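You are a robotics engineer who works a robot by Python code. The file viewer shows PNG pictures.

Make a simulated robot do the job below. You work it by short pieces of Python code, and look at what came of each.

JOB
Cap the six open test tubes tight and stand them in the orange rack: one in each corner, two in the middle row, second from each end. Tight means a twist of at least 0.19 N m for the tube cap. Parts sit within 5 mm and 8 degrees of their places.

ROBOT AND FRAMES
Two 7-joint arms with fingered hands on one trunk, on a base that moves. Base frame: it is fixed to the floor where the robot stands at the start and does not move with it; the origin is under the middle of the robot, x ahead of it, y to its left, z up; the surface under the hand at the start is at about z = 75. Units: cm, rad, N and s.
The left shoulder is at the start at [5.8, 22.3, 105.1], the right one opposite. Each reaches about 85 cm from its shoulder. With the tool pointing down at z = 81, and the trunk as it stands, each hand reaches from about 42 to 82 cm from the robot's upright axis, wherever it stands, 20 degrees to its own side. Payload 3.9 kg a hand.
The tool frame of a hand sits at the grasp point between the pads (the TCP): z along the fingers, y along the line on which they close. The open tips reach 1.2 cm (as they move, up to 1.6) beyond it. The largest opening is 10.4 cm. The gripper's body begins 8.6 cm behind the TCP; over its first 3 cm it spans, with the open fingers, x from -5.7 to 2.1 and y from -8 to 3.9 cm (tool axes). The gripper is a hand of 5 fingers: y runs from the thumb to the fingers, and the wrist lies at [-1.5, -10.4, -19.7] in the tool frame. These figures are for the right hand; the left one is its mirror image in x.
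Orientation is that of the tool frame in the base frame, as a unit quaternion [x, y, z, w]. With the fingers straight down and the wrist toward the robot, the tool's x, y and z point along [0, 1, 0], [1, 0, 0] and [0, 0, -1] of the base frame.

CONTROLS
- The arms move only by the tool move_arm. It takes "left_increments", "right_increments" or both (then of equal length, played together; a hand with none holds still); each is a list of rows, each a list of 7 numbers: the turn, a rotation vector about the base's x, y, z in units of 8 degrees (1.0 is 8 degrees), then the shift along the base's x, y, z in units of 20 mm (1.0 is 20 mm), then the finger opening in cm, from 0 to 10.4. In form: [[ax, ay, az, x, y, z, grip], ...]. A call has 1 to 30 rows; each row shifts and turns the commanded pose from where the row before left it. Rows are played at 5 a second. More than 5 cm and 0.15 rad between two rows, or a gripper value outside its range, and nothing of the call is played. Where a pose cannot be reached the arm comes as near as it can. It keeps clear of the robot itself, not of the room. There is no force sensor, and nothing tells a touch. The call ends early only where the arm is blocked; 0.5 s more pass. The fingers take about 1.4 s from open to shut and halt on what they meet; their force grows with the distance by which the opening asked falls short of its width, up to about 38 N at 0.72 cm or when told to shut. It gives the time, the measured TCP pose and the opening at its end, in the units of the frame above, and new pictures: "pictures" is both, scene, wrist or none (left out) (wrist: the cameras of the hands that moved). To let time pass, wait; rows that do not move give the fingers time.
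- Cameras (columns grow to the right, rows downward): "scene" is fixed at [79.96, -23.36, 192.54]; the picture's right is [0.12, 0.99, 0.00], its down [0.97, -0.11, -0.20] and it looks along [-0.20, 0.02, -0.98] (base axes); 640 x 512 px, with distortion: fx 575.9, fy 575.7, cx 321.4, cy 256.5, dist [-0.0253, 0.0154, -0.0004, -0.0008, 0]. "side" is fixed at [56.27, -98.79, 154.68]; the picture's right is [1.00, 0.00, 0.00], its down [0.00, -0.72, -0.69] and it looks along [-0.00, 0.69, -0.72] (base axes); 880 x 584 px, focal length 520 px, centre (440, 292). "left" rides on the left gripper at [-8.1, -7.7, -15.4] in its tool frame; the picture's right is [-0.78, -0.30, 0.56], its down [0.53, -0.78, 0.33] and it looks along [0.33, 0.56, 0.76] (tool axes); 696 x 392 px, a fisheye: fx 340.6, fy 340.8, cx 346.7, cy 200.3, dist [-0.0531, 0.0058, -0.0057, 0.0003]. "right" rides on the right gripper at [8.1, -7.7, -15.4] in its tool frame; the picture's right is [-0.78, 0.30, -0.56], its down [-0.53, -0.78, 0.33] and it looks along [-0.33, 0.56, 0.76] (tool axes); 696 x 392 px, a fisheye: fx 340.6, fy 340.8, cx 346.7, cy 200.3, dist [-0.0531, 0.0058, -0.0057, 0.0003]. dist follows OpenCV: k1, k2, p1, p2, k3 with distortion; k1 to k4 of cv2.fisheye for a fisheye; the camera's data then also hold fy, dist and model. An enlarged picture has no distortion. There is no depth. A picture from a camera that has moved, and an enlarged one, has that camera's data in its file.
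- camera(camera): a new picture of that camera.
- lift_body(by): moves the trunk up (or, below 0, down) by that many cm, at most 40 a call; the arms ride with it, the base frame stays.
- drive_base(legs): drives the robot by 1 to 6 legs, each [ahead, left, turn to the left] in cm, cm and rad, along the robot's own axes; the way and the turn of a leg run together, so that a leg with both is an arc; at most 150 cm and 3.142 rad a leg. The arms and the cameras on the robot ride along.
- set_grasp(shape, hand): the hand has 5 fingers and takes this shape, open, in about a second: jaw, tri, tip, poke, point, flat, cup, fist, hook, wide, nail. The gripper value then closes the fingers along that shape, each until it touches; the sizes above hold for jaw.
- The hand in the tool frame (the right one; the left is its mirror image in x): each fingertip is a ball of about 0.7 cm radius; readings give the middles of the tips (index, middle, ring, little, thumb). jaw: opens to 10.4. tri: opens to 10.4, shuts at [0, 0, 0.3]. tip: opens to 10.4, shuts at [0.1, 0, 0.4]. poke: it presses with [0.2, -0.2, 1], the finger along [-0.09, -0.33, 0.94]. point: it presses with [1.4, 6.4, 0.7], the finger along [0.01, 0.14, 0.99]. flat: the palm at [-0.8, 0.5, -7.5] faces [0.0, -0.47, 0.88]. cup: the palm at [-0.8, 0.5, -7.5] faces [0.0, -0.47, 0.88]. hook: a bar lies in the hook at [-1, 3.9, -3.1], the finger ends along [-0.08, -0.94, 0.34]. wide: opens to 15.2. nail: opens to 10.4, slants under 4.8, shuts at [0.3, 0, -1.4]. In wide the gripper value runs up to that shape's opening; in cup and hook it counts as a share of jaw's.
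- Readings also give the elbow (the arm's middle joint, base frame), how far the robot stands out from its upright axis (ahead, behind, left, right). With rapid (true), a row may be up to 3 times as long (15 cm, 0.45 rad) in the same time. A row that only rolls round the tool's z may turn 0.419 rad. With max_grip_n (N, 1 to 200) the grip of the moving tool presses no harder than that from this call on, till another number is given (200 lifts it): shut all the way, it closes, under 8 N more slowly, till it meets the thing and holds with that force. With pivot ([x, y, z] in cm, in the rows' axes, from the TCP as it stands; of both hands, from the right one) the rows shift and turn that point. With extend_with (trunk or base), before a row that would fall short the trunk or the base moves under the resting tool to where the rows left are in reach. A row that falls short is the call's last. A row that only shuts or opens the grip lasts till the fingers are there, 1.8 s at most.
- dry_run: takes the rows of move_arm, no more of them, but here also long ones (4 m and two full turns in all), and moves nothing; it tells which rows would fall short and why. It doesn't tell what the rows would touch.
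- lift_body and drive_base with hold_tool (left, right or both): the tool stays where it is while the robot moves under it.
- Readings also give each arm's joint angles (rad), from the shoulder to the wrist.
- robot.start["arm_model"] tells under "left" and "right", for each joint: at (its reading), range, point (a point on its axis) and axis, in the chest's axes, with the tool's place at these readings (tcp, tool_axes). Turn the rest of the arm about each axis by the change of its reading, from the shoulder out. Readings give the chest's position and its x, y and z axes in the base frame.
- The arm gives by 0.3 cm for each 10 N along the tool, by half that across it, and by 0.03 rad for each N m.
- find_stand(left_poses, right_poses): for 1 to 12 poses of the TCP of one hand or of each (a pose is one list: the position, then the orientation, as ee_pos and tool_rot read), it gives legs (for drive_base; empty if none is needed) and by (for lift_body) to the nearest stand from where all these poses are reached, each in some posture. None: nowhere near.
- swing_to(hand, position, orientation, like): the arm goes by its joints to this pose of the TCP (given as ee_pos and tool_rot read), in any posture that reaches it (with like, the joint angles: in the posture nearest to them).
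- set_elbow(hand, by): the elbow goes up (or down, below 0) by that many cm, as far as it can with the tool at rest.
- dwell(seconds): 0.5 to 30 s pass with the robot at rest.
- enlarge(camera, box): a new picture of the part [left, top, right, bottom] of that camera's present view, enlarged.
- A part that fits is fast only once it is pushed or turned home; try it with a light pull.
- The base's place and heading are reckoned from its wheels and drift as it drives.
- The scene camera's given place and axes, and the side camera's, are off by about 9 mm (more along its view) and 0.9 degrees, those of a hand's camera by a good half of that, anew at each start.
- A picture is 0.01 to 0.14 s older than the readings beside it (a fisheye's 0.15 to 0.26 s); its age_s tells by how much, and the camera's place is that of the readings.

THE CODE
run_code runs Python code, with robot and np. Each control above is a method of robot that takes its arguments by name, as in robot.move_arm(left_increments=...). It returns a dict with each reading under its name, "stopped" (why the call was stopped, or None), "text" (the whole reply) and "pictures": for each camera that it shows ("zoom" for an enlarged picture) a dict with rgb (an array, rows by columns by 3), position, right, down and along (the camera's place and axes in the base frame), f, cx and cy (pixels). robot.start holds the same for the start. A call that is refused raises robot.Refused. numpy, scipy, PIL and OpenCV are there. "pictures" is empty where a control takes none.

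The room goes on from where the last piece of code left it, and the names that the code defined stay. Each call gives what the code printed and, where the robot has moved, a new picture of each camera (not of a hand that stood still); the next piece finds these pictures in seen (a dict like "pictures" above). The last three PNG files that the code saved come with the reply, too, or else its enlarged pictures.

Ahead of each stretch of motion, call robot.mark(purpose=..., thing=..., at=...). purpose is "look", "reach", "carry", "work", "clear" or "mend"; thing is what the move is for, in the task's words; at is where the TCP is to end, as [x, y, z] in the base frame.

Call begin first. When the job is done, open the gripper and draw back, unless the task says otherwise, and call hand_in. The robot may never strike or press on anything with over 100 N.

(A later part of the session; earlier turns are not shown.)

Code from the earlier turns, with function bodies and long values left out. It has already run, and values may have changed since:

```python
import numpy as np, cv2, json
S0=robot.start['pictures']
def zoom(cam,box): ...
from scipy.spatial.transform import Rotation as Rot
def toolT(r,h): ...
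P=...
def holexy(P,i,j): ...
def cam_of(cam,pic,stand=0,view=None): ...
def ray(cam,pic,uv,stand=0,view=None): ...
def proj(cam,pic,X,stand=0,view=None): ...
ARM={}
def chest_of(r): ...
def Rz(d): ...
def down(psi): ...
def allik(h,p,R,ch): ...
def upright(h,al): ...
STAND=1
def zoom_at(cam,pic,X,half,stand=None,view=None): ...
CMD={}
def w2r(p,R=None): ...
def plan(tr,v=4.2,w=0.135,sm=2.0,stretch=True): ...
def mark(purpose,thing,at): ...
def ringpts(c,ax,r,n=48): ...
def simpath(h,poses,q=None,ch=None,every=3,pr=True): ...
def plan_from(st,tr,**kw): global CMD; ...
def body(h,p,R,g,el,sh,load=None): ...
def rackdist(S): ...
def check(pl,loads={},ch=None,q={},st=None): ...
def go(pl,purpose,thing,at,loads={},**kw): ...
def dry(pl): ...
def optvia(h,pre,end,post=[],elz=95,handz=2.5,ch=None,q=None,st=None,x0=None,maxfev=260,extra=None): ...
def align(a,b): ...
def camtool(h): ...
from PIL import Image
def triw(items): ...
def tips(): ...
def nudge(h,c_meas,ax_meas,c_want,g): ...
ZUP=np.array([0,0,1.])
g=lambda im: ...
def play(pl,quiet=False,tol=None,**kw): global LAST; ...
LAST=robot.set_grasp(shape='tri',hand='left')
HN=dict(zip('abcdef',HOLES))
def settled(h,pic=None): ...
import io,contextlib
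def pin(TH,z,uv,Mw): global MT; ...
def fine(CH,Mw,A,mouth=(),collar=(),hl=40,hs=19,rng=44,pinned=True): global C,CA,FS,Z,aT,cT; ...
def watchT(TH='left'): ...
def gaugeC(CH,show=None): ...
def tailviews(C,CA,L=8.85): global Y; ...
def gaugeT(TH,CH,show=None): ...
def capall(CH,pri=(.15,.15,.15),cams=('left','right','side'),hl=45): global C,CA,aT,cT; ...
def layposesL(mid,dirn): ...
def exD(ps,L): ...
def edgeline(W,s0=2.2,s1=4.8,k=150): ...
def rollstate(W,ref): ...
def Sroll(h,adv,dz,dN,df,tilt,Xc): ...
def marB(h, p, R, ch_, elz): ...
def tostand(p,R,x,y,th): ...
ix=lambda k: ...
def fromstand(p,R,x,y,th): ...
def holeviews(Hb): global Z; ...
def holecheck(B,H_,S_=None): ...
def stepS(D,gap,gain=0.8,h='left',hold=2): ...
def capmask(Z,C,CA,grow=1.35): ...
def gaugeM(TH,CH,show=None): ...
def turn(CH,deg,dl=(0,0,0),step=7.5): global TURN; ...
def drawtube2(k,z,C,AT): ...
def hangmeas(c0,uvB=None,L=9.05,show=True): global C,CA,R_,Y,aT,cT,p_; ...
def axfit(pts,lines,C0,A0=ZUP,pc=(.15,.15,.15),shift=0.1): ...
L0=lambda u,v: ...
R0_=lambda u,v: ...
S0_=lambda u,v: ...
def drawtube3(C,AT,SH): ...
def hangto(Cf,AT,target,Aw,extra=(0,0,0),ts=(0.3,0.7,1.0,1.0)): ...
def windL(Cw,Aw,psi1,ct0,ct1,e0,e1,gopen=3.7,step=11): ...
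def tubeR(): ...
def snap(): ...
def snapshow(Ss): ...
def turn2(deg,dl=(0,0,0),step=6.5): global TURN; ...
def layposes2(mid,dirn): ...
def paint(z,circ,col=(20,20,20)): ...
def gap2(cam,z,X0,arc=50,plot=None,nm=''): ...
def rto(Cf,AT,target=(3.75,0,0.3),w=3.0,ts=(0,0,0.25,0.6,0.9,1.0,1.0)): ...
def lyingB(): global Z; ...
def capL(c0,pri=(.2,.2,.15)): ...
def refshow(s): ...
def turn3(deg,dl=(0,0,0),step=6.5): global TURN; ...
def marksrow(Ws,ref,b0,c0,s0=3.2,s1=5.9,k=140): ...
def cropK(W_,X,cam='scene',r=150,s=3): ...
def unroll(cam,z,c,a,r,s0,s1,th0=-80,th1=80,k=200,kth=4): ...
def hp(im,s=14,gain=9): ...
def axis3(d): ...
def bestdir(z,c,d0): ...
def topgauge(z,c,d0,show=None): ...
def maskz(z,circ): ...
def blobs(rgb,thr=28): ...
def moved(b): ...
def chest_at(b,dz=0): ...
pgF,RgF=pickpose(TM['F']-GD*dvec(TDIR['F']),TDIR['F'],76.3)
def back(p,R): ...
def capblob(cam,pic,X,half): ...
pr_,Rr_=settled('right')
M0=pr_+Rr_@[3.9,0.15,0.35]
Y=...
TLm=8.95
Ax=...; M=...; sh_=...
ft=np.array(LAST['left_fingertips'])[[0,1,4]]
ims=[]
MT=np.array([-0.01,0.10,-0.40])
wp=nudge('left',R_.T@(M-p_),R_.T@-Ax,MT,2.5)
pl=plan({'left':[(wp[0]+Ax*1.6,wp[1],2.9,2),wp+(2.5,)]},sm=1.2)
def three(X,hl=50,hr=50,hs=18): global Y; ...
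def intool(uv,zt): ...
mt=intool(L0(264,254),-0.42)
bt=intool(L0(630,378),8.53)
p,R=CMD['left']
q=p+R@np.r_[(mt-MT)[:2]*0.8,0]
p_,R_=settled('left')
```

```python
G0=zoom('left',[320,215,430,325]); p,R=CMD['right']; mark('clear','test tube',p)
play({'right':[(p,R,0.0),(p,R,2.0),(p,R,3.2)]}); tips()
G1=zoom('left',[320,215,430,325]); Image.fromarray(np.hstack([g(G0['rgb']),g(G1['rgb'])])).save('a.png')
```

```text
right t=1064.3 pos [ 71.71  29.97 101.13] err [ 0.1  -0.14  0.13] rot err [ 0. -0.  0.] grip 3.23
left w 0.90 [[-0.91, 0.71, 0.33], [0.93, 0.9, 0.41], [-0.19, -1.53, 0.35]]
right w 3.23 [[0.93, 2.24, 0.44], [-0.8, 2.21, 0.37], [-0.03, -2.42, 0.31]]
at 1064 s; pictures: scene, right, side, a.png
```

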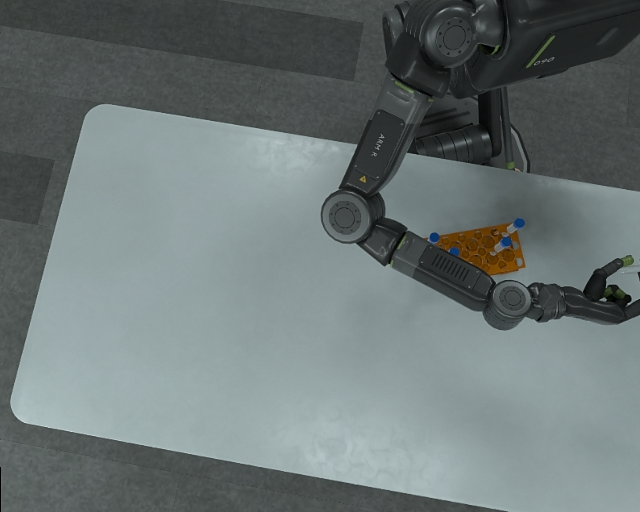

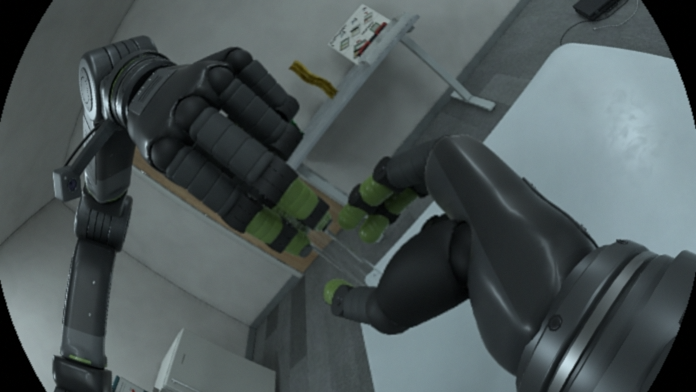

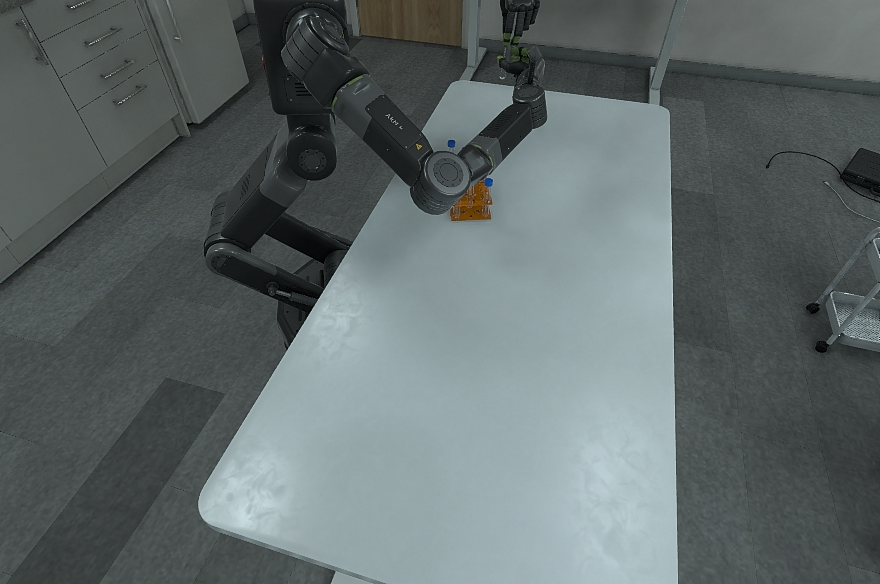

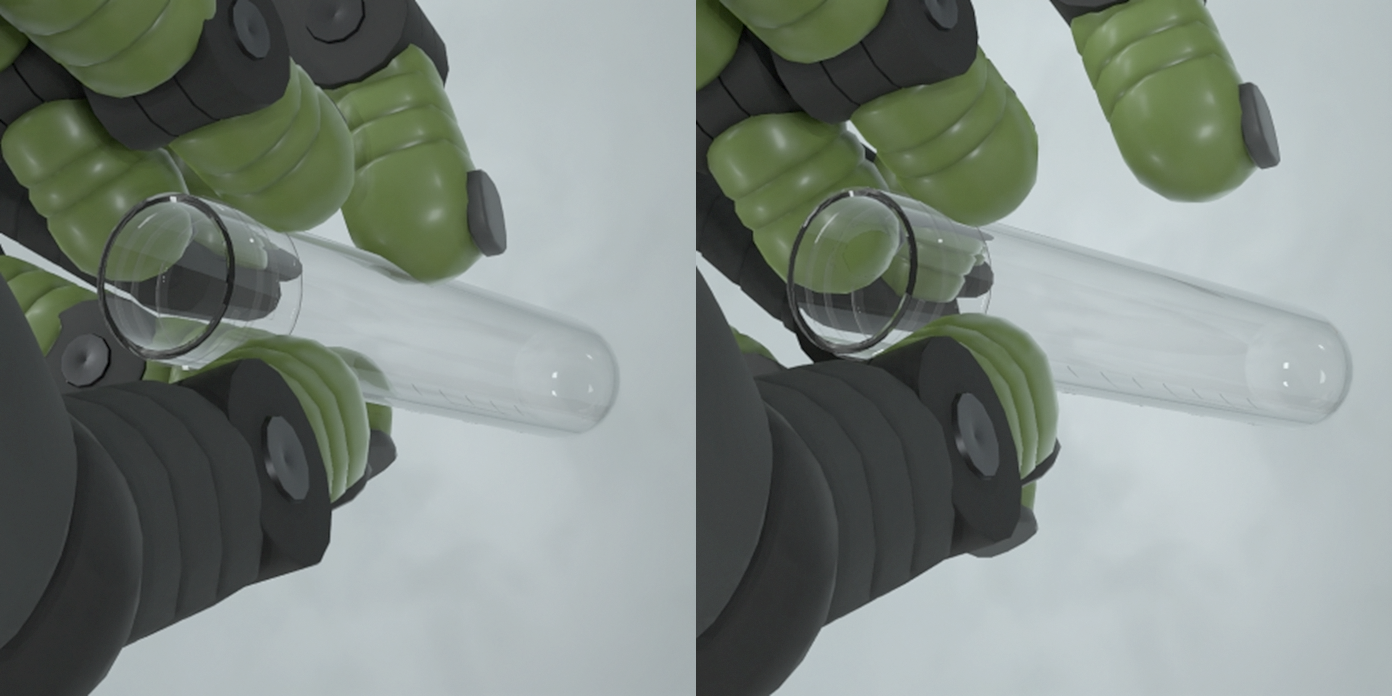

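```python
Hf=np.r_[holexy(P,*HN['f']),79.85]; print(Hf)
def los(o,X,S):
    d=X-o; L_=np.linalg.norm(d); d/=L_; t=np.clip((S[:,:3]-o)@d,3.5,L_); return (np.linalg.norm(o+t[:,None]*d-S[:,:3],axis=1)-S[:,3]).min()
p,R=CMD['right']; ch=chest_of(LAST); shR=ch[0]+ch[1]@ARM['right']['pt'][1]; oS=np.array([56.27,-98.79,154.68]); pcR,RcR=camtool('right'); out=[]
for x in(52,60,68,76,84):
  for y in(-26,-18,-10,-2,6,14):
    for z in(98,104,110):
      for al in(80,100,120):
        Re=upright('right',al); pe=np.array([x,y,z],float)
        ps=plan_from({'right':(p,R)},{'right':[(p-R[:,2]*5.5,R,4.0,2),(pe,Re,4.0)]})['right']; L=simpath('right',ps,pr=False)
        if max(l[2] for l in L)>0.01: continue
        A=ARM['right']; mg=min(np.minimum(l[0]-A['lo'],A['hi']-l[0]).min() for l in L)
        S=np.vstack(body('right',pe,Re,4.0,L[-1][1],shR)); ls=min(los(oS,Hf+ZUP*dz,S) for dz in(-4.3,0,5)); oc=pe+Re@pcR; lr=min(los(oc,Hf+ZUP*dz,S) for dz in(-4.3,0,4))
        v=(Re@RcR).T@(Hf-oc); ang=np.degrees(np.arctan2(v[:2],v[2]))
        if ls<1.5 or mg<0.15: continue
        rk=min(rackdist(np.vstack(body('right',a,b,4.0,l[1],shR))) for (a,b,_),l in list(zip(ps,L))[::2])
        out.append((np.linalg.norm(pe-p),x,y,z,al,ls,lr,ang[0],ang[1],np.linalg.norm(Hf-oc),rk,mg,*L[-1][1]))
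out.sort()
for o in out[:45]: print(np.round(o,1))
```

```text
[64.73 17.81 79.85]
[ 18.8  68.   14.  110.  100.    2.   -1.   33.3  35.8  44.    7.9   0.2  41.8 -30.6 107.5]
[ 19.   76.   14.  110.   80.    3.1  -0.   38.3  49.9  42.6   7.9   0.2  46.7 -29.3 112.1]
at 1064 s; pictures: none, as the robot has not moved
```

```python
out=[]; import itertools
for x,y,z,t,yaw in itertools.product((70,77,84),(-4,4,12,20),(94,100,106),(0.3,0.6,1.0),(-20,15,50)):
    Re=Rz(yaw)@Rot.from_rotvec(Rot.from_matrix(RgF@R.T).as_rotvec()*t).as_matrix()@R; pe=np.array([x,y,z],float)
    ps=plan_from({'right':(p,R)},{'right':[(p-R[:,2]*5.5,R,4.0,2),(pe,Re,4.0)]})['right']; L=simpath('right',ps,pr=False)
    if max(l[2] for l in L)>0.01: continue
    mg=min(np.minimum(l[0]-A['lo'],A['hi']-l[0]).min() for l in L)
    S=np.vstack(body('right',pe,Re,4.0,L[-1][1],shR)); ls=min(los(oS,Hf+ZUP*dz,S) for dz in(-4.3,0,5)); oc=pe+Re@pcR; lr=min(los(oc,Hf+ZUP*dz,S) for dz in(-4.3,0,4))
    v=(Re@RcR).T@(Hf-oc); ang=np.degrees([np.arctan2(v[0],v[2]),np.arctan2(v[1],np.hypot(v[0],v[2]))])
    if ls<0.5 or mg<0.15: continue
    rk=min(rackdist(np.vstack(body('right',a,b,4.0,l[1],shR))) for (a,b,_),l in list(zip(ps,L))[::2])
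    out.append((len(ps),x,y,z,t,yaw,ls,lr,ang[0],ang[1],np.linalg.norm(Hf-oc),rk,mg,*L[-1][1]))
out.sort(); print(len(out))
for o in out[:60]: print(np.round(o,1))
```

```text
124
[ 11.   70.    4.  106.    0.3 -20.    3.5   0.4   0.4  26.3  48.5   7.9   0.3  36.7 -32.3 116.4]
[ 11.   70.   12.  100.    0.3 -20.    2.6  -0.1   6.6  27.4  39.5   7.9   0.2  43.2 -30.7 111.9]
[ 11.   70.   12.  106.    0.3 -20.    6.1  -0.4  10.1  28.1  45.    7.9   0.2  43.2 -30.8 113. ]
[ 11.   70.   20.   94.    0.3 -20.    1.4  -0.7  16.5  28.5  31.1   7.9   0.3  49.1 -26.3 104.3]
[ 11.   70.   20.  100.    0.3 -20.    3.2  -0.9  19.4  29.   36.9   7.9   0.2  50.3 -26.8 108.8]
[ 11.   70.   20.  106.    0.3 -20.    3.9  -1.   21.5  29.3  42.7   7.9   0.2  50.8 -26.9 112.3]
[ 11.   77.    4.  106.    0.3 -20.    1.1   1.3  -2.1  34.3  48.9   7.9   0.4  42.8 -30.9 112.3]
[ 11.   77.   12.  106.    0.3 -20.    2.4   1.1   8.2  36.8  45.4   7.9   0.4  47.8 -28.7 111.9]
[ 11.   77.   20.  106.    0.3 -20.    1.6   0.6  20.6  38.6  43.2   7.9   0.4  53.4 -24.9 112.9]
[ 11.   77.   20.  106.    0.3  50.    2.1   0.4   3.6  28.2  47.1   7.9   0.2  64.1  -6.6 109.6]
[ 13.   70.   -4.  100.    0.6  15.    1.8   1.3 -24.1   5.6  47.    7.9   0.4  39.8 -31.8 114.1]
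[ 13.   70.   -4.  106.    0.6  15.    4.7   1.4 -21.3   8.   52.1   7.9   0.4  41.  -31.5 114. ]
[ 13.   70.    4.  100.    0.6  15.    3.3   1.4 -17.6  11.8  43.1   7.9   0.4  44.4 -30.3 112.2]
[ 13.   70.    4.  106.    0.6  15.    5.2   1.4 -15.2  13.7  48.6   7.9   0.4  45.6 -29.8 113. ]
[ 13.   70.    4.  106.    0.6  50.    0.6   1.3  -8.7   5.6  49.5   7.9   0.4  52.8 -25.3 110.8]
[ 13.   70.   12.   94.    0.6  15.    1.2   1.4 -11.7  17.3  34.7   7.9   0.4  49.6 -27.4 109.8]
[ 13.   70.   12.  100.    0.6  15.    3.    1.4  -9.6  18.8  40.4   7.9   0.4  50.1 -27.3 111.6]
[ 13.   70.   12.  106.    0.6  15.    3.6   1.2  -8.   19.8  46.3   7.9   0.4  51.1 -26.7 113.4]
[ 13.   70.   20.  106.    0.6  15.    0.7   0.6   0.3  26.1  45.2   7.9   0.4  56.5 -22.  115. ]
[ 13.   77.   -4.  106.    0.6  15.    1.5   1.4 -26.7  13.6  52.7   7.9   0.4  47.5 -28.9 112.3]
[ 13.   77.    4.  106.    0.6  15.    1.9   1.4 -21.1  19.6  49.3   7.9   0.4  50.7 -27.  112.4]
[ 13.   77.   12.  106.    0.6  15.    0.8   1.4 -14.2  26.3  46.9   7.9   0.4  54.6 -23.9 113.3]
[ 13.   77.   20.  106.    0.6  15.    0.5   1.3  -6.   32.9  45.9   7.9   0.4  58.6 -19.5 114.9]
[ 13.   77.   20.  106.    0.6  50.    1.    1.4 -12.8  25.9  46.7   7.9   0.4  62.2 -13.4 112.6]
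[ 13.   84.    4.  106.    0.6  50.    1.3   1.4 -23.7   9.7  52.5   7.9   0.3  61.4 -14.9 113.8]
[ 13.   84.   12.  106.    0.6  50.    2.8   1.4 -22.7  18.2  50.1   7.9   0.4  62.8 -11.9 113.8]
[ 13.   84.   20.  100.    0.6  50.    2.6   1.4 -25.   27.1  43.3   7.9   0.4  63.9  -8.2 111.2]
[ 13.   84.   20.  106.    0.6  15.    1.8   1.3 -12.9  39.1  47.6   7.9   0.4  60.9 -15.9 115. ]
[ 13.   84.   20.  106.    0.6  50.    5.7   1.4 -21.6  27.3  48.8   7.9   0.4  64.2  -7.4 114.4]
[ 14.   70.   -4.  100.    0.6 -20.    3.7   1.4 -29.3  21.5  45.3   7.9   0.3  34.9 -32.5 116.6]
[ 14.   70.   -4.  106.    0.6 -20.    7.    1.4 -25.7  22.4  50.6   7.9   0.3  35.9 -32.4 115.9]
[ 14.   70.    4.   94.    0.6 -20.    2.5   1.4 -22.7  22.8  36.3   7.9   0.2  42.  -31.2 112.8]
[ 14.   70.    4.  100.    0.6 -20.    6.    1.4 -19.2  23.6  41.9   7.9   0.2  42.1 -31.2 113.7]
[ 14.   70.    4.  106.    0.6 -20.    9.5   1.4 -16.5  24.1  47.5   7.9   0.2  43.3 -30.8 114.4]
[ 14.   70.   12.  106.    0.6 -20.    4.    1.4  -6.   25.4  45.7   7.9   0.2  51.1 -26.7 115.7]
[ 14.   70.   20.  106.    0.6 -20.    3.2  -0.2   5.2  25.8  45.2   7.9   0.2  57.7 -20.2 118.3]
[ 14.   77.   -4.  100.    0.6 -20.    3.1   1.3 -31.9  30.   45.7   7.9   0.4  41.3 -31.4 113.6]
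[ 14.   77.   -4.  106.    0.6 -20.    5.7   1.3 -27.8  30.1  51.    7.9   0.4  42.5 -31.1 114. ]
[ 14.   77.    4.   94.    0.6 -20.    1.7   1.3 -25.5  33.4  36.8   7.9   0.4  46.5 -29.3 111.5]
[ 14.   77.    4.  100.    0.6 -20.    4.1   1.3 -21.3  32.9  42.3   7.9   0.4  46.8 -29.3 112.9]
[ 14.   77.    4.  106.    0.6 -20.    5.6   1.4 -18.2  32.4  47.9   7.9   0.4  47.7 -28.8 114.3]
[ 14.   77.   12.   94.    0.6 -20.    1.6   1.3 -10.9  36.4  34.4   7.9   0.4  52.7 -25.4 110.9]
[ 14.   77.   12.  100.    0.6 -20.    2.1   1.3  -8.6  35.1  40.2   7.9   0.4  52.9 -25.4 113.4]
[ 14.   77.   12.  106.    0.6 -20.    2.5   1.3  -7.   34.1  46.1   7.9   0.4  53.4 -24.9 115.9]
[ 14.   77.   20.  106.    0.6 -20.    3.5   1.3   5.1  34.7  45.6   7.9   0.5  58.4 -19.3 118.4]
[ 14.   84.   -4.  106.    0.6 -20.    2.5   1.3 -30.2  37.5  52.3   7.9   0.4  48.1 -28.6 113.5]
[ 14.   84.    4.  100.    0.6 -20.    1.4   1.3 -23.8  41.8  43.9   7.9   0.4  51.1 -26.7 112.7]
[ 14.   84.    4.  106.    0.6 -20.    3.1   1.3 -20.1  40.3  49.3   7.9   0.4  51.8 -26.2 114.5]
[ 14.   84.   12.  106.    0.6 -20.    1.6   1.3  -8.1  42.4  47.6   7.9   0.4  56.  -22.5 116.3]
[ 14.   84.   20.  100.    0.6 -20.    1.6   1.3   5.4  45.5  41.4   7.9   0.5  59.9 -17.5 115.6]
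[ 14.   84.   20.  106.    0.6 -20.    4.4   1.3   5.1  43.1  47.1   7.9   0.5  59.8 -17.2 118.7]
[ 17.   70.   -4.   94.    1.   50.    1.4   1.2 -36.4 -15.3  36.8   7.9   0.3  39.7 -31.9 114. ]
[ 17.   70.   -4.  100.    1.   50.    3.5   1.2 -36.4 -10.5  41.9   7.9   0.3  40.2 -31.7 114.2]
[ 17.   70.   -4.  106.    1.   50.    6.9   1.3 -36.3  -6.8  47.1   7.9   0.4  42.  -31.2 114.3]
[ 17.   70.    4.   94.    1.   50.    2.5   1.3 -31.9  -4.5  33.1   7.5   0.2  46.4 -29.4 111.2]
[ 17.   70.    4.  100.    1.   50.    5.7   1.3 -32.6  -0.8  38.6   7.9   0.3  47.2 -29.1 112.6]
[ 17.   70.    4.  106.    1.   50.    5.9   1.3 -33.    2.   44.3   7.9   0.3  48.7 -28.3 114.1]
[ 17.   70.   12.   94.    1.   50.    1.2   1.4 -26.8   8.4  31.    7.9   0.2  53.6 -24.5 110.4]
[ 17.   70.   12.  100.    1.   50.    1.    1.4 -28.3  10.3  36.9   7.9   0.3  54.3 -24.2 113.2]
[ 17.   70.   12.  106.    1.   50.    1.7   1.4 -29.3  11.7  42.7   7.9   0.3  55.  -23.5 115.9]
at 1064 s; pictures: none, as the robot has not moved
```

```python
p_,R_=settled('left'); three(p_-ZUP*4.2,hl=65,hr=85,hs=26)
```

```text
at 1064 s; pictures: a.png
```

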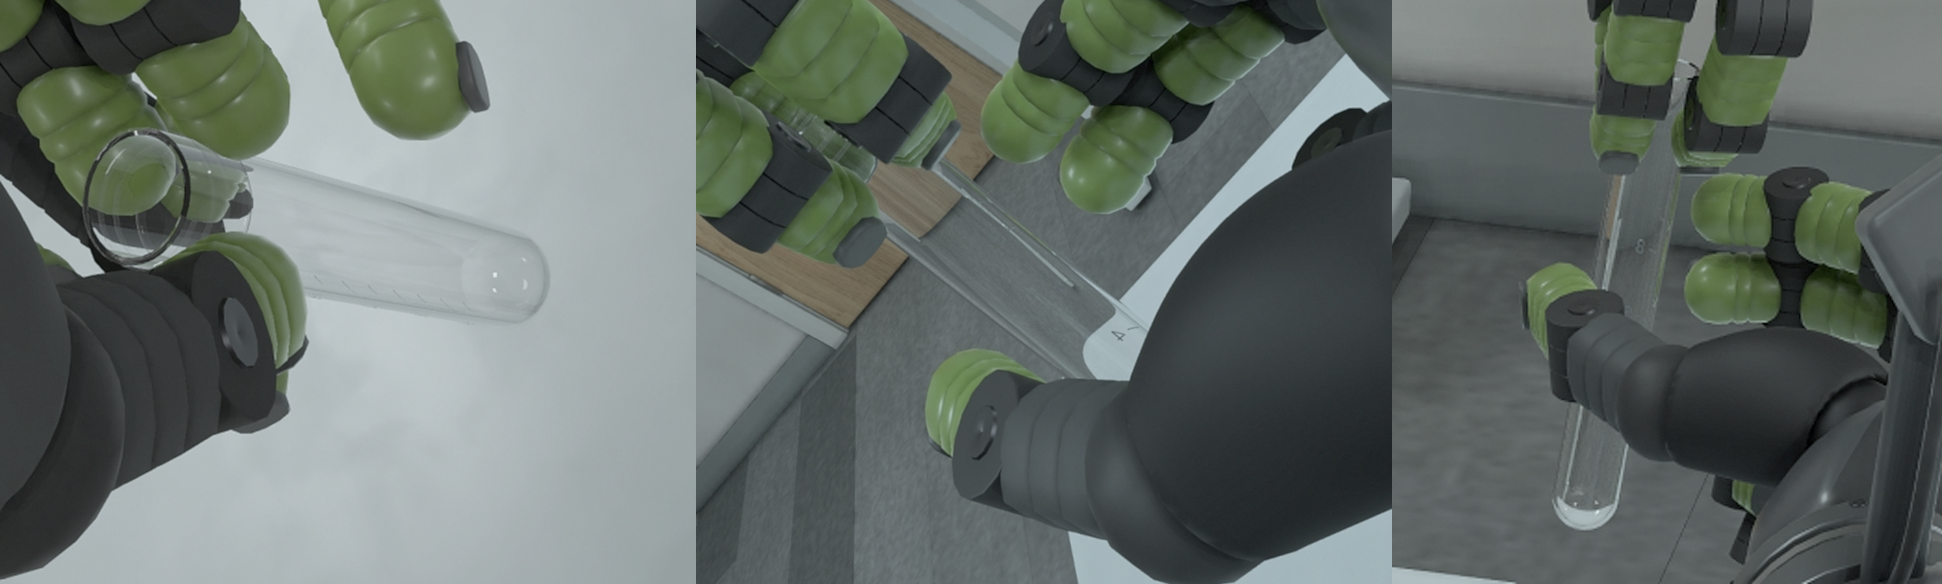

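```python
M,Ax,sh_=axfit([('left',L0(137,197),0),('side',S0_(1666,72),0),('left',L0(505,279),TLm),('side',S0_(1587,497),TLm)],[],p_+R_@[0,-0.1,-0.42],pc=(.3,.3,.15),shift=0.1)
mT=R_.T@(M-p_); bT=R_.T@(M-Ax*TLm-p_); print('mouth',mT,'tail',bT,'tilt',np.degrees((bT-mT)[:2]/TLm))
LOADL={'left':(mT,bT)}; uT=(bT-mT)/np.linalg.norm(bT-mT)
def plumb(psi,Bw):
    R0=down(psi); R1=align(R0@uT,-ZUP)@R0; return w2r(Bw)-R1@bT,R1
pl_,Rl_=CMD['left']
for ps in(-80,-65,-50,-35):
    pH,RH=plumb(ps,np.r_[Hf[:2],82.0]); dn=ZUP*(82.0-76.2)
    pl=plan({'left':[(pH+ZUP*4+[1.5,3,0],RH,0.0,10),(pH,RH,0.0,3),(pH-dn,RH,0.0,3),(pH-dn,RH,2.8,3),(pH-ZUP*2,RH,2.8,3)]},sm=1); s=io.StringIO()
    with contextlib.redirect_stdout(s): Bs=check(pl)
    dd=[min((np.hypot(np.maximum(np.linalg.norm(b[0][:,:2]-holexy(P,*HN[k_]),axis=1)-1.0,0),np.maximum(b[0][:,2]-85.6,0))-b[0][:,3]).min() for b in Bs['left']) for k_ in 'de']
    print(ps,np.round(dd,2),s.getvalue().split('\n')[0][30:])
```

```text
cap [ 71.44  30.39 105.25] axis [6.8 3.4] shifts [ 0.  -0.   4.7  1.4] resid [ 0.4  0.2  0.5  0.1 -0.   0.9  0.3  0.6  0.   0.8  0.5 -1.   0.  -1.2 -0.6]
mouth [ 0.12 -0.12 -0.5 ] tail [-0.58 -0.01  8.42] tilt [-4.53  0.75]
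-80 [0.8  4.38] e 8.4 rack 0.8(row 19) joint margin 0.27(j3) maxdq 0.06 ikerr 0.000 end q [ 2.03  0.13 -2.2   1.84  1.81 -0.31 -0.05] elbow [ 55.  52. 126.]
-65 [1.51 4.5 ] e 8.4 rack 1.5(row 17) joint margin 0.19(j3) maxdq 0.28 ikerr 0.000 end q [ 2.14  0.04 -2.29  1.92  1.14 -0.28  0.92] elbow [ 54.  49. 129.]
-50 [2.2 3.8] e 8.4 rack 2.2(row 17) joint margin 0.15(j3) maxdq 0.46 ikerr 0.000 end q [ 2.14  0.01 -2.26  1.97  0.93 -0.49  1.38] elbow [ 54.  48. 129.]
-35 [2.85 3.1 ] e 8.4 rack 2.8(row 16) joint margin 0.13(j3) maxdq 0.42 ikerr 0.000 end q [ 2.21 -0.09 -2.28  1.99  0.93 -0.62  1.72] elbow [ 53.  44. 131.]
at 1064 s; pictures: none, as the robot has not moved
```

```python
res={}
for ps in(-68,-58):
    pH,RH=plumb(ps,np.r_[Hf[:2],82.0])
    def ex(ps_,L):
        L2=simpath('left',[(pH-ZUP*k_,RH,0) for k_ in(1,2,3,4,5,5.8)],L[-1][0],pr=False); Q=np.array([l[0] for l in L+L2]); A=ARM['left']
        return 8*max(0,Q[:,5].max()+0.5)+8*max(0,0.35-np.minimum(Q-A['lo'],A['hi']-Q).min())
    wl=optvia('left',[],(pH+ZUP*2.5+[0.8,1.6,0],RH,0.0),post=[(pH,RH,0.0,3)],elz=100,maxfev=220,extra=ex,handz=0)
    pl=plan({'left':wl},sm=2); Bs=check(pl,loads=LOADL); L=simpath('left',pl['left']+[(pH-ZUP*k_,RH,0) for k_ in(1,2,3,4,5,5.8)]); res[ps]=wl
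```

```text
left via [-0.18  0.33 -0.26  0.27 -0.52 -0.51] cost 0.73
left: arm-table 30.8 hand-table 6.0 rack 1.1(row 17) joint margin 0.44(j4) maxdq 0.17 ikerr 0.000 end q [ 1.97  0.2  -2.05  1.91  1.37 -0.52  0.5 ] elbow [ 55.  54. 124.]
left-right clearance [ 0.5  0.3  0.  -1.  -1.3 -0.1 -0.   0.2 -0.1 -0.4 -0.6 -0.5 -0.5 -0.6 -0.2  0.3  0.6  0.8]
left 0 [ 2.01  0.52 -1.81  1.55  2.33 -1.01 -0.66] el [ 50.  63. 124.] err 0.000 dq 0.01
left 3 [ 2.04  0.54 -1.86  1.75  2.15 -0.86 -0.7 ] el [ 49.  63. 125.] err 0.000 dq 0.10
left 6 [ 2.12  0.51 -2.02  2.02  1.73 -0.63 -0.59] el [ 49.  63. 127.] err 0.000 dq 0.17
left 9 [ 2.11  0.4  -2.05  2.03  1.53 -0.56 -0.19] el [ 51.  60. 127.] err 0.000 dq 0.14
left 12 [ 2.04  0.29 -2.03  1.94  1.52 -0.55  0.22] el [ 53.  57. 126.] err 0.000 dq 0.14
left 15 [ 1.99  0.22 -2.04  1.92  1.42 -0.52  0.45] el [ 54.  55. 124.] err 0.000 dq 0.05
left 18 [ 1.95  0.2  -2.06  1.91  1.33 -0.51  0.52] el [ 55.  54. 123.] err 0.000 dq 0.04
left 21 [ 1.88  0.19 -2.08  1.89  1.21 -0.5   0.58] el [ 56.  54. 121.] err 0.000 dq 0.04
left 23 [ 1.83  0.18 -2.09  1.87  1.14 -0.5   0.61] el [ 56.  54. 119.] err 0.000 dq 0.03
left via [ 0.06  0.2   0.2   0.42 -0.42 -0.27] cost 0.48
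left: arm-table 30.8 hand-table 6.0 rack 1.1(row 16) joint margin 0.43(j3) maxdq 0.17 ikerr 0.000 end q [ 2.05  0.14 -2.11  1.96  1.17 -0.53  0.91] elbow [ 54.  52. 126.]
left-right clearance [ 0.5  0.4  0.1 -0.4 -0.9 -1.2 -1.7 -0.8 -0.5 -0.9 -1.7 -0.8 -1.  -0.4  0.2  0.5  0.6]
left 0 [ 2.01  0.52 -1.81  1.55  2.33 -1.01 -0.66] el [ 50.  63. 124.] err 0.000 dq 0.01
left 3 [ 2.13  0.47 -1.91  1.73  2.11 -0.85 -0.53] el [ 49.  62. 128.] err 0.000 dq 0.12
left 6 [ 2.32  0.3  -2.1   1.96  1.67 -0.66 -0.13] el [ 49.  56. 133.] err 0.000 dq 0.17
left 9 [ 2.26  0.22 -2.13  1.97  1.53 -0.57  0.31] el [ 51.  54. 132.] err 0.000 dq 0.14
left 12 [ 2.13  0.19 -2.13  1.96  1.32 -0.5   0.77] el [ 53.  53. 129.] err 0.000 dq 0.13
left 15 [ 2.06  0.15 -2.12  1.96  1.18 -0.53  0.91] el [ 54.  52. 127.] err 0.000 dq 0.03
left 18 [ 2.    0.14 -2.13  1.95  1.08 -0.54  0.96] el [ 55.  52. 125.] err 0.000 dq 0.04
left 21 [ 1.91  0.13 -2.14  1.92  0.97 -0.56  1.  ] el [ 56.  52. 122.] err 0.000 dq 0.04
left 22 [ 1.89  0.13 -2.14  1.92  0.94 -0.56  1.01] el [ 56.  52. 121.] err 0.000 dq 0.03
at 1064 s; pictures: none, as the robot has not moved
```

```python
Q,mar,el=allik('left',pl_,Rl_,chest_of(LAST)); qn=np.array(LAST['left_joint angles'])
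for dz in(-8,-12):
    cand=[(abs(el[k,2]-(124.5+dz))+0.5*np.abs(Q[0,0,k]-qn).max(),k) for k in range(len(el)) if mar[0,0,k]>0.1]; k=min(cand)[1]; q1=Q[0,0,k]; print('elbow',el[k],q1)
    for ps in(-60,-50):
        pH,RH=plumb(ps,np.r_[Hf[:2],82.0]); pl=plan({'left':[(pH+ZUP*3+[1.2,2.5,0],RH,0.0),(pH,RH,0.0,3)]},sm=2)
        L=simpath('left',pl['left']+[(pH-ZUP*k_,RH,0) for k_ in(1,2,3,4,5,5.8)],q1,pr=False); print(ps,L[-1][0],L[-1][1],'maxdq %.2f'%max(l[3] for l in L[1:]))
p,R=CMD['right']; Re=Rz(5)@Rot.from_rotvec(Rot.from_matrix(RgF@R.T).as_rotvec()*0.6).as_matrix()@R; pe=np.array([74,2,101.])
plr=plan({'right':[(p,R,4.5,1.5),(p-R[:,2]*5.5,R,5.0,3),(pe,Re,5.0)]},sm=2); Bs=check(plr,loads=LOADL); d=dry(plr)
S=np.vstack(Bs['right'][-1]); print([round(los(oS,Hf+ZUP*dz,S),1) for dz in(-4.3,0,5)],[round(los(pe+Re@pcR,Hf+ZUP*dz,S),1) for dz in(-4.3,0,5)])
```

```text
elbow [ 51.38  63.41 117.31] [ 1.74  0.53 -1.41  1.55  2.02 -1.22 -0.5 ]
-60 [ 1.57  0.27 -1.81  1.91  0.99 -0.84  0.63] [ 55.43  56.19 111.35] maxdq 0.28
-50 [ 1.58  0.24 -1.83  1.94  0.87 -0.94  0.9 ] [ 55.82  55.25 111.8 ] maxdq 0.36
elbow [ 52.41  62.13 112.21] [ 1.55  0.47 -1.12  1.55  1.82 -1.4  -0.44]
-60 [ 1.3   0.3  -1.52  1.91  0.92 -1.07  0.43] [ 53.47  56.62 103.47] maxdq 0.22
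-50 [ 1.31  0.27 -1.56  1.94  0.8  -1.15  0.68] [ 53.89  55.92 103.81] maxdq 0.28
right: arm-table 14.5 hand-table 18.9 rack 7.9(row 0) joint margin 0.44(j5) maxdq 0.12 ikerr 0.000 end q [ 1.29  1.39 -1.06  1.96  1.75 -1.02  0.77] elbow [ 45. -30. 112.]
left-right clearance [ 0.5  0.6  0.9  1.5  2.3  3.3  4.7  6.5  8.8 11.3 14.1 17.  20.  22.4 23.3]
rows 14 | every row is in reach
[np.float64(6.8), np.float64(4.9), np.float64(2.7)] [np.float64(1.4), np.float64(1.4), np.float64(1.4)]
at 1064 s; pictures: scene, side
```

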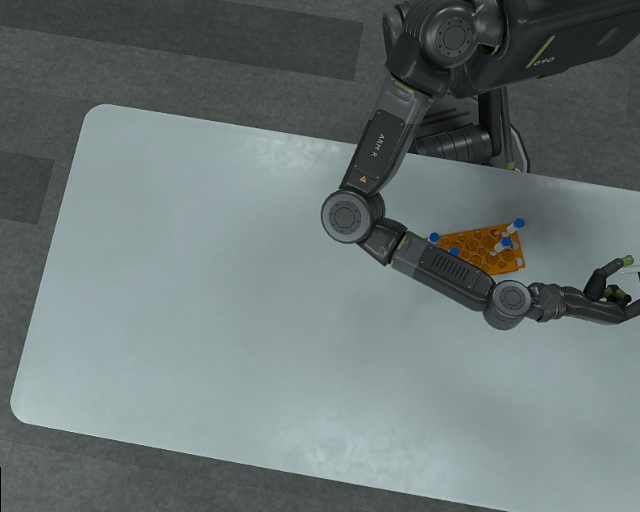

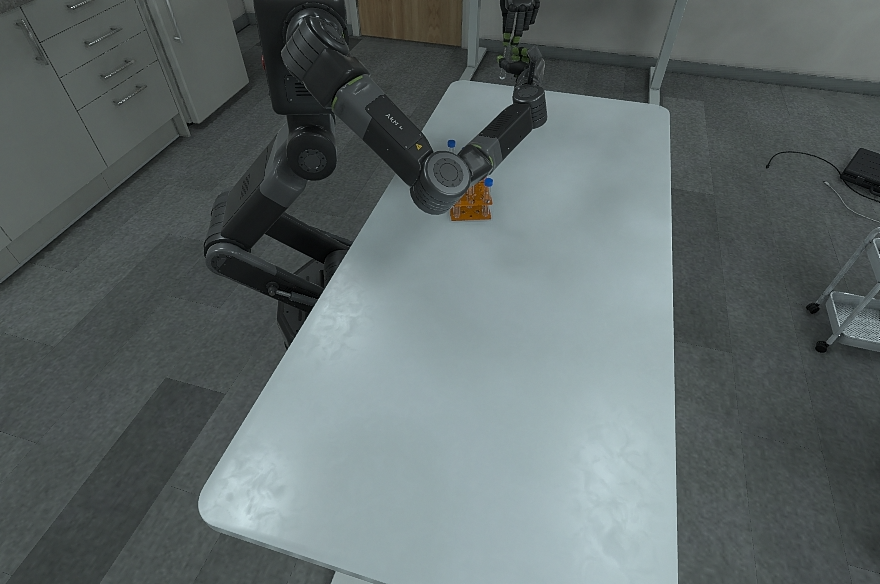

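```python
go(plr,'clear','test tube',pe); tips()
pH,RH=plumb(-57,np.r_[Hf[:2],82.0]); mark('carry','test tube',pH)
LAST=robot.set_elbow(hand='left',by=-9); print(LAST['stopped'],LAST['left_elbow'],LAST['left_joint angles'],toolT(LAST,'left')[0]-CMD['left'][0]); tips()
ft=np.array(LAST['left_fingertips']); assert ft[0,1]-ft[4,1]>2.0 and ft[1,1]-ft[4,1]>2.0 and LAST['stopped'] is None
pl=plan({'left':[(pH+ZUP*3+[1.2,2.5,0],RH,0.0,9),(pH,RH,0.0,3)]},sm=2); Bs=check(pl,loads=LOADL)
go(pl,'carry','test tube',pH); tips(); print(LAST['left_joint angles'])
three(Hf+ZUP*3,hl=75,hr=42,hs=22)
```

```text
rows 14 | every row is in reach
right t=1068.1 pos [ 73.9    1.83 101.02] err [-0.1  -0.17  0.02] rot err [0. 0. 0.] grip 4.92
left w 0.94 [[-0.91, 0.71, 0.33], [0.93, 0.9, 0.41], [0.09, -1.49, 0.38]]
right w 4.92 [[0.88, 3.21, 0.41], [-0.83, 3.19, 0.43], [-0.03, -3.18, 0.27]]
None [51.2, 62.77, 115.74] [1.682, 0.515, -1.318, 1.559, 1.951, -1.267, -0.471] [-0.03 -0.16 -0.06]
left w 0.89 [[-0.91, 0.71, 0.33], [0.93, 0.9, 0.41], [0.09, -1.49, 0.38]]
right w 4.92 [[0.88, 3.21, 0.41], [-0.83, 3.19, 0.43], [-0.03, -3.18, 0.27]]
left: arm-table 30.6 hand-table 6.0 rack 1.1(row 14) joint margin 0.55(j4) maxdq 0.13 ikerr 0.000 end q [ 1.6   0.29 -1.65  1.96  1.08 -1.01  0.63] elbow [ 55.  57. 112.]
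left-right clearance [23.3 22.9 21.9 20.7 19.6 18.5 17.6 16.8 16.1 15.2 14.3 13.6 13.1 12.8 12.6]
rows 14 | every row is in reach
left t=1073.2 pos [64.62 18.08 90.6 ] err [-0.11 -0.09  0.16] rot err [ 0.   -0.01  0.  ] grip 0.88
left w 0.88 [[-0.91, 0.71, 0.33], [0.93, 0.9, 0.41], [0.03, -1.44, 0.29]]
right w 4.92 [[0.88, 3.21, 0.41], [-0.83, 3.19, 0.43], [-0.03, -3.18, 0.27]]
[1.588, 0.29, -1.637, 1.967, 1.066, -1.021, 0.628]
at 1073 s; pictures: scene, right, left, side, a.png
```

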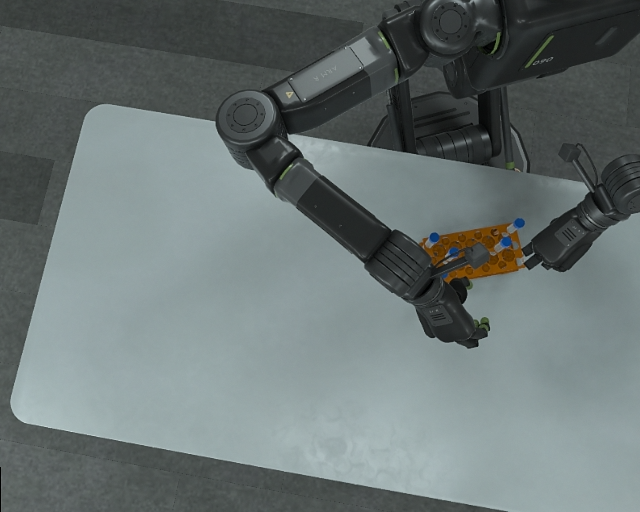

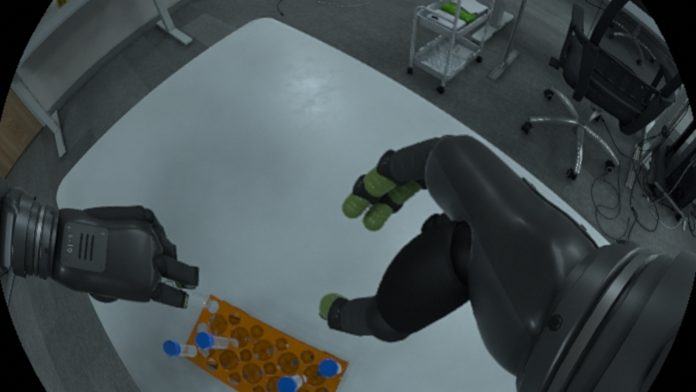

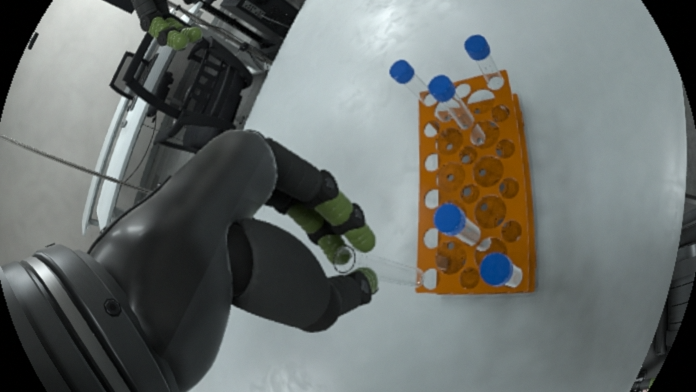

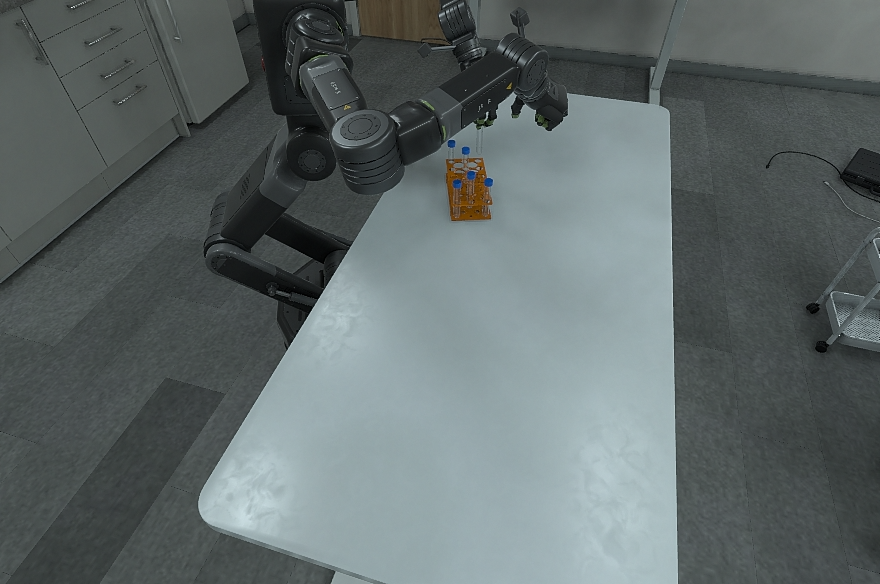

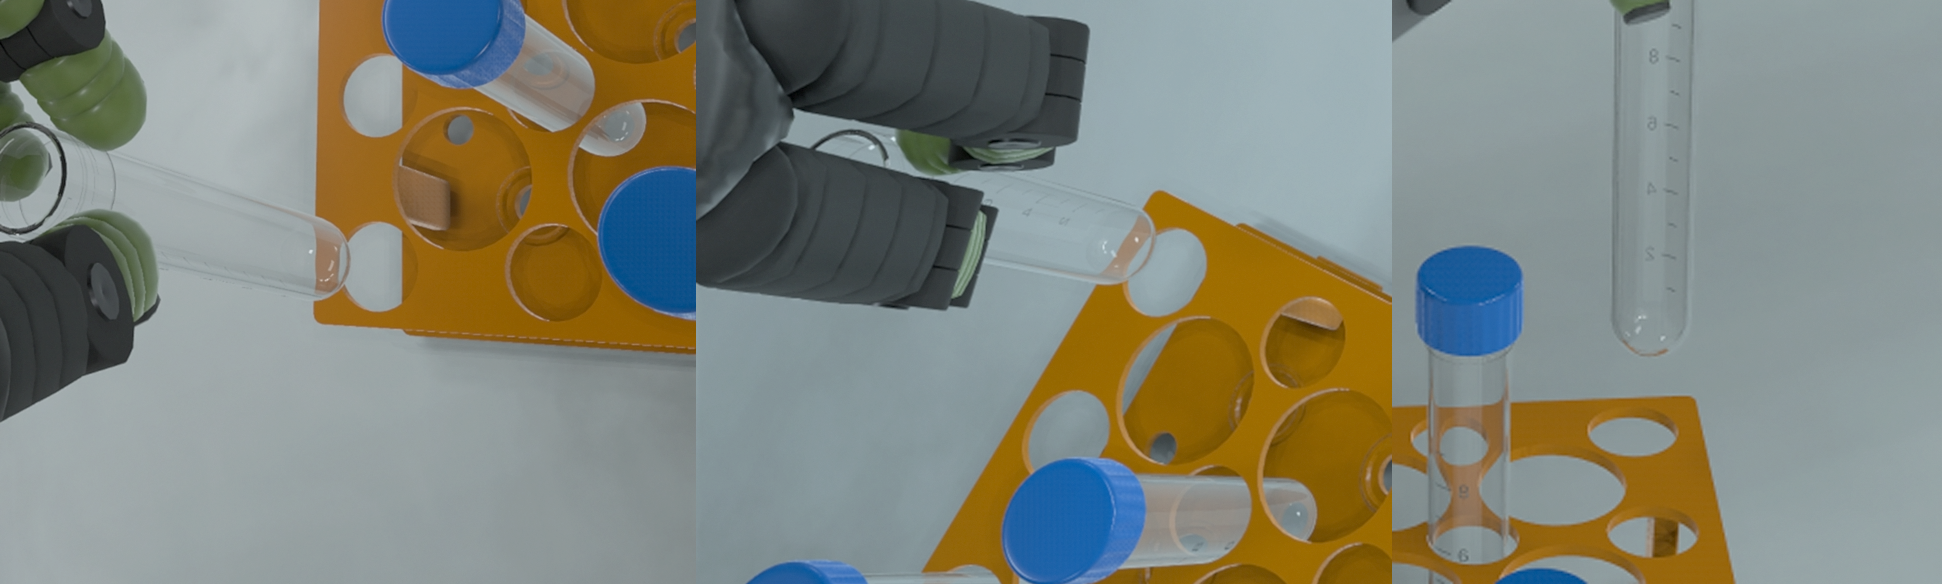

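```python
B=triw([('left',Y['left'],L0(308,258)),('right',Y['right'],R0_(1114,243)),('side',Y['side'],S0_(1652,316))]); H_=triw([('left',Y['left'],L0(379,267)),('right',Y['right'],R0_(1165,272)),('side',Y['side'],S0_(1633,432))])
print('B-H',B-H_)
for a_,b_ in((('left',L0(308,258),L0(379,267)),('side',S0_(1652,316),S0_(1633,432))),(('left',L0(308,258),L0(379,267)),('right',R0_(1114,243),R0_(1165,272)))):
    print(triw([(a_[0],Y[a_[0]],a_[1]),(b_[0],Y[b_[0]],b_[1])])-triw([(a_[0],Y[a_[0]],a_[2]),(b_[0],Y[b_[0]],b_[2])]))
p_,R_=settled('left')
M,Ax,sh_=axfit([('left',L0(21,179),0),('left',L0(308,258),TLm),('right',R0_(1114,243),TLm),('side',S0_(1652,316),TLm)],[('side',S0_(1654,30)),('right',R0_(1000,222)),('right',R0_(848,168))],p_+R_@mT,pc=(.2,.2,.1),shift=0.2)
print('mouth',R_.T@(M-p_),'tail',R_.T@(M-Ax*TLm-p_),M-Ax*TLm)
ims=[]
for k_ in('left','right','side'):
    im=g(Y[k_]['rgb']).copy(); e1=np.cross([0,1,0],Ax); e1/=np.linalg.norm(e1); e2=np.cross(Ax,e1)
    for s_ in(0,2,4,6,TLm):
        for q in proj(k_,Y[k_],np.array([M-Ax*s_+0.76*(e1*np.cos(a)+e2*np.sin(a)) for a in np.arange(0,6.28,0.15)]),STAND)+sh_[k_]: cv2.circle(im,tuple(np.round(q).astype(int)),1,(255,0,0),-1)
    for q in proj(k_,Y[k_],ringpts(H_,ZUP,0.9),STAND)[::2]: cv2.circle(im,tuple(np.round(q).astype(int)),1,(0,255,255),-1)
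    ims.append(im[56:640] if k_!='side' else im[:,200:750])
Image.fromarray(np.hstack(ims)).save('a.png')
```

```text
tri [65.05 17.9  82.35] resid [0.03, 0.09, 0.07]
tri [64.82 17.84 79.85] resid [0.03, 0.09, 0.07]
B-H [0.23 0.06 2.49]
tri [65.01 17.93 82.39] resid [0.0, 0.0]
tri [64.77 17.84 79.9 ] resid [0.0, 0.0]
[0.24 0.08 2.49]
tri [65.1  17.92 82.2 ] resid [0.0, 0.0]
tri [64.88 17.85 79.71] resid [0.03, 0.03]
[0.23 0.06 2.49]
cap [64.86 17.68 91.1 ] axis [-1.5 -1.4] shifts [  0.   -0.   -1.2  -0.7  -7.3 -11.4] resid [ 0.6 -0.3 -0.5  0.  -0.  -0.1 -0.1 -0.7 -1.1 -1.1  0.4  1.  -0.3 -0.   0.2 -1.7  0.2  1.9  3.8 -3.5]
mouth [ 0.19 -0.01 -0.44] tail [-0.27  0.05  8.5 ] [65.09 17.9  82.16]
at 1073 s; pictures: a.png
```

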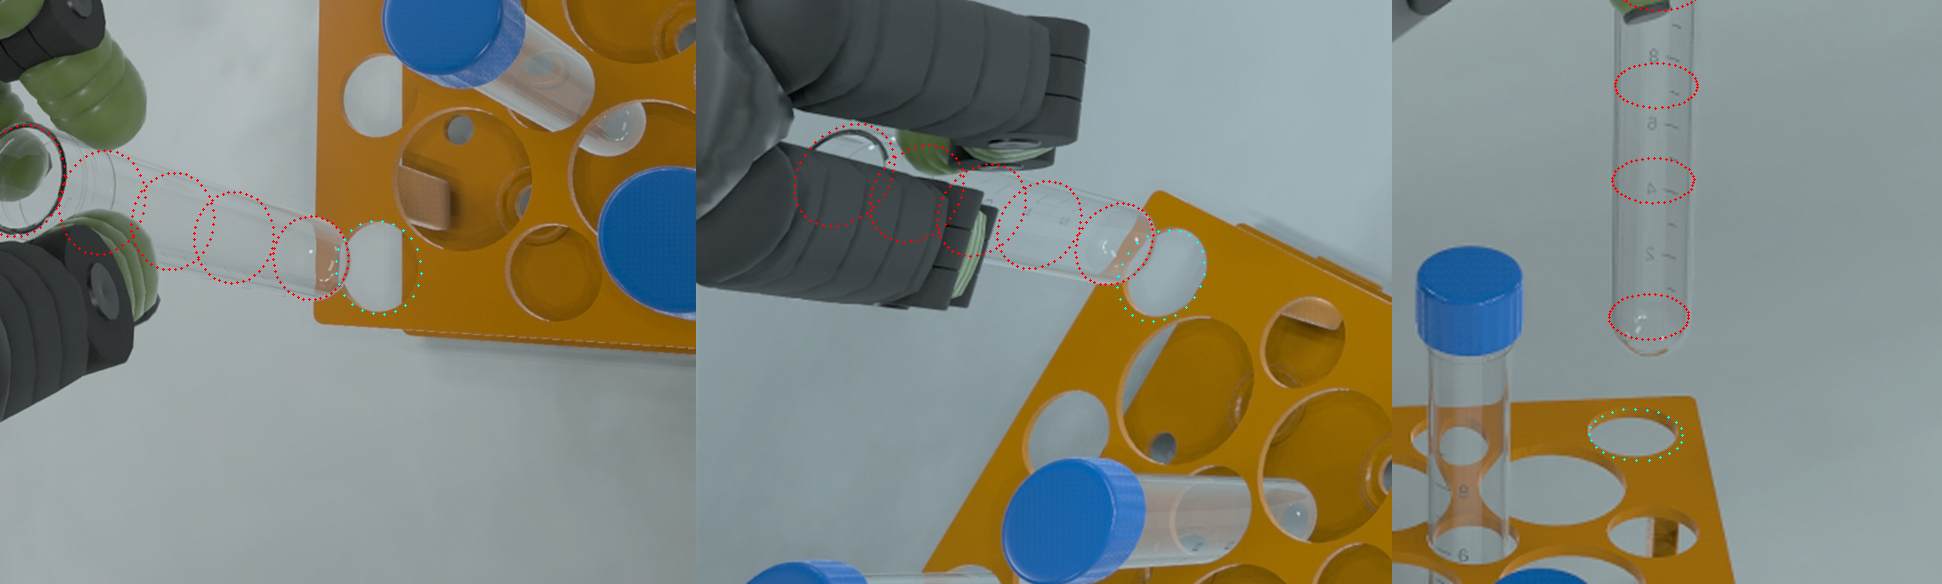

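```python
Ax=np.array([np.radians(-2.3),np.radians(-1.3),1]); Ax/=np.linalg.norm(Ax)
p,R=CMD['left']; Q=align(Ax,ZUP); pr0=w2r(p_)  # reading
Br=w2r(B); off=Q@(p-Br); t=np.r_[w2r(H_)[:2],0]; R2=Q@R
pl=plan({'left':[(t+ZUP*81.4+off,R2,0.0,2.5),(t+ZUP*80.45+off,R2,0.0,2)]},sm=1.3); print(pl['left'][-1][0]-p)
go(pl,'carry','test tube',pl['left'][-1][0]); tips(); Hh=H_.copy()
three(Hh+ZUP*0.6,hl=32,hr=20,hs=11)
```

```text
[ 0.1   0.12 -1.89]
rows 6 | every row is in reach
left t=1074.7 pos [64.94 18.24 88.64] err [ 0.12 -0.05  0.09] rot err [ 0. -0.  0.] grip 0.88
left w 0.88 [[-0.91, 0.71, 0.33], [0.93, 0.9, 0.41], [0.03, -1.44, 0.29]]
right w 4.92 [[0.88, 3.21, 0.41], [-0.83, 3.19, 0.43], [-0.03, -3.18, 0.27]]
at 1075 s; pictures: scene, left, side, a.png
```

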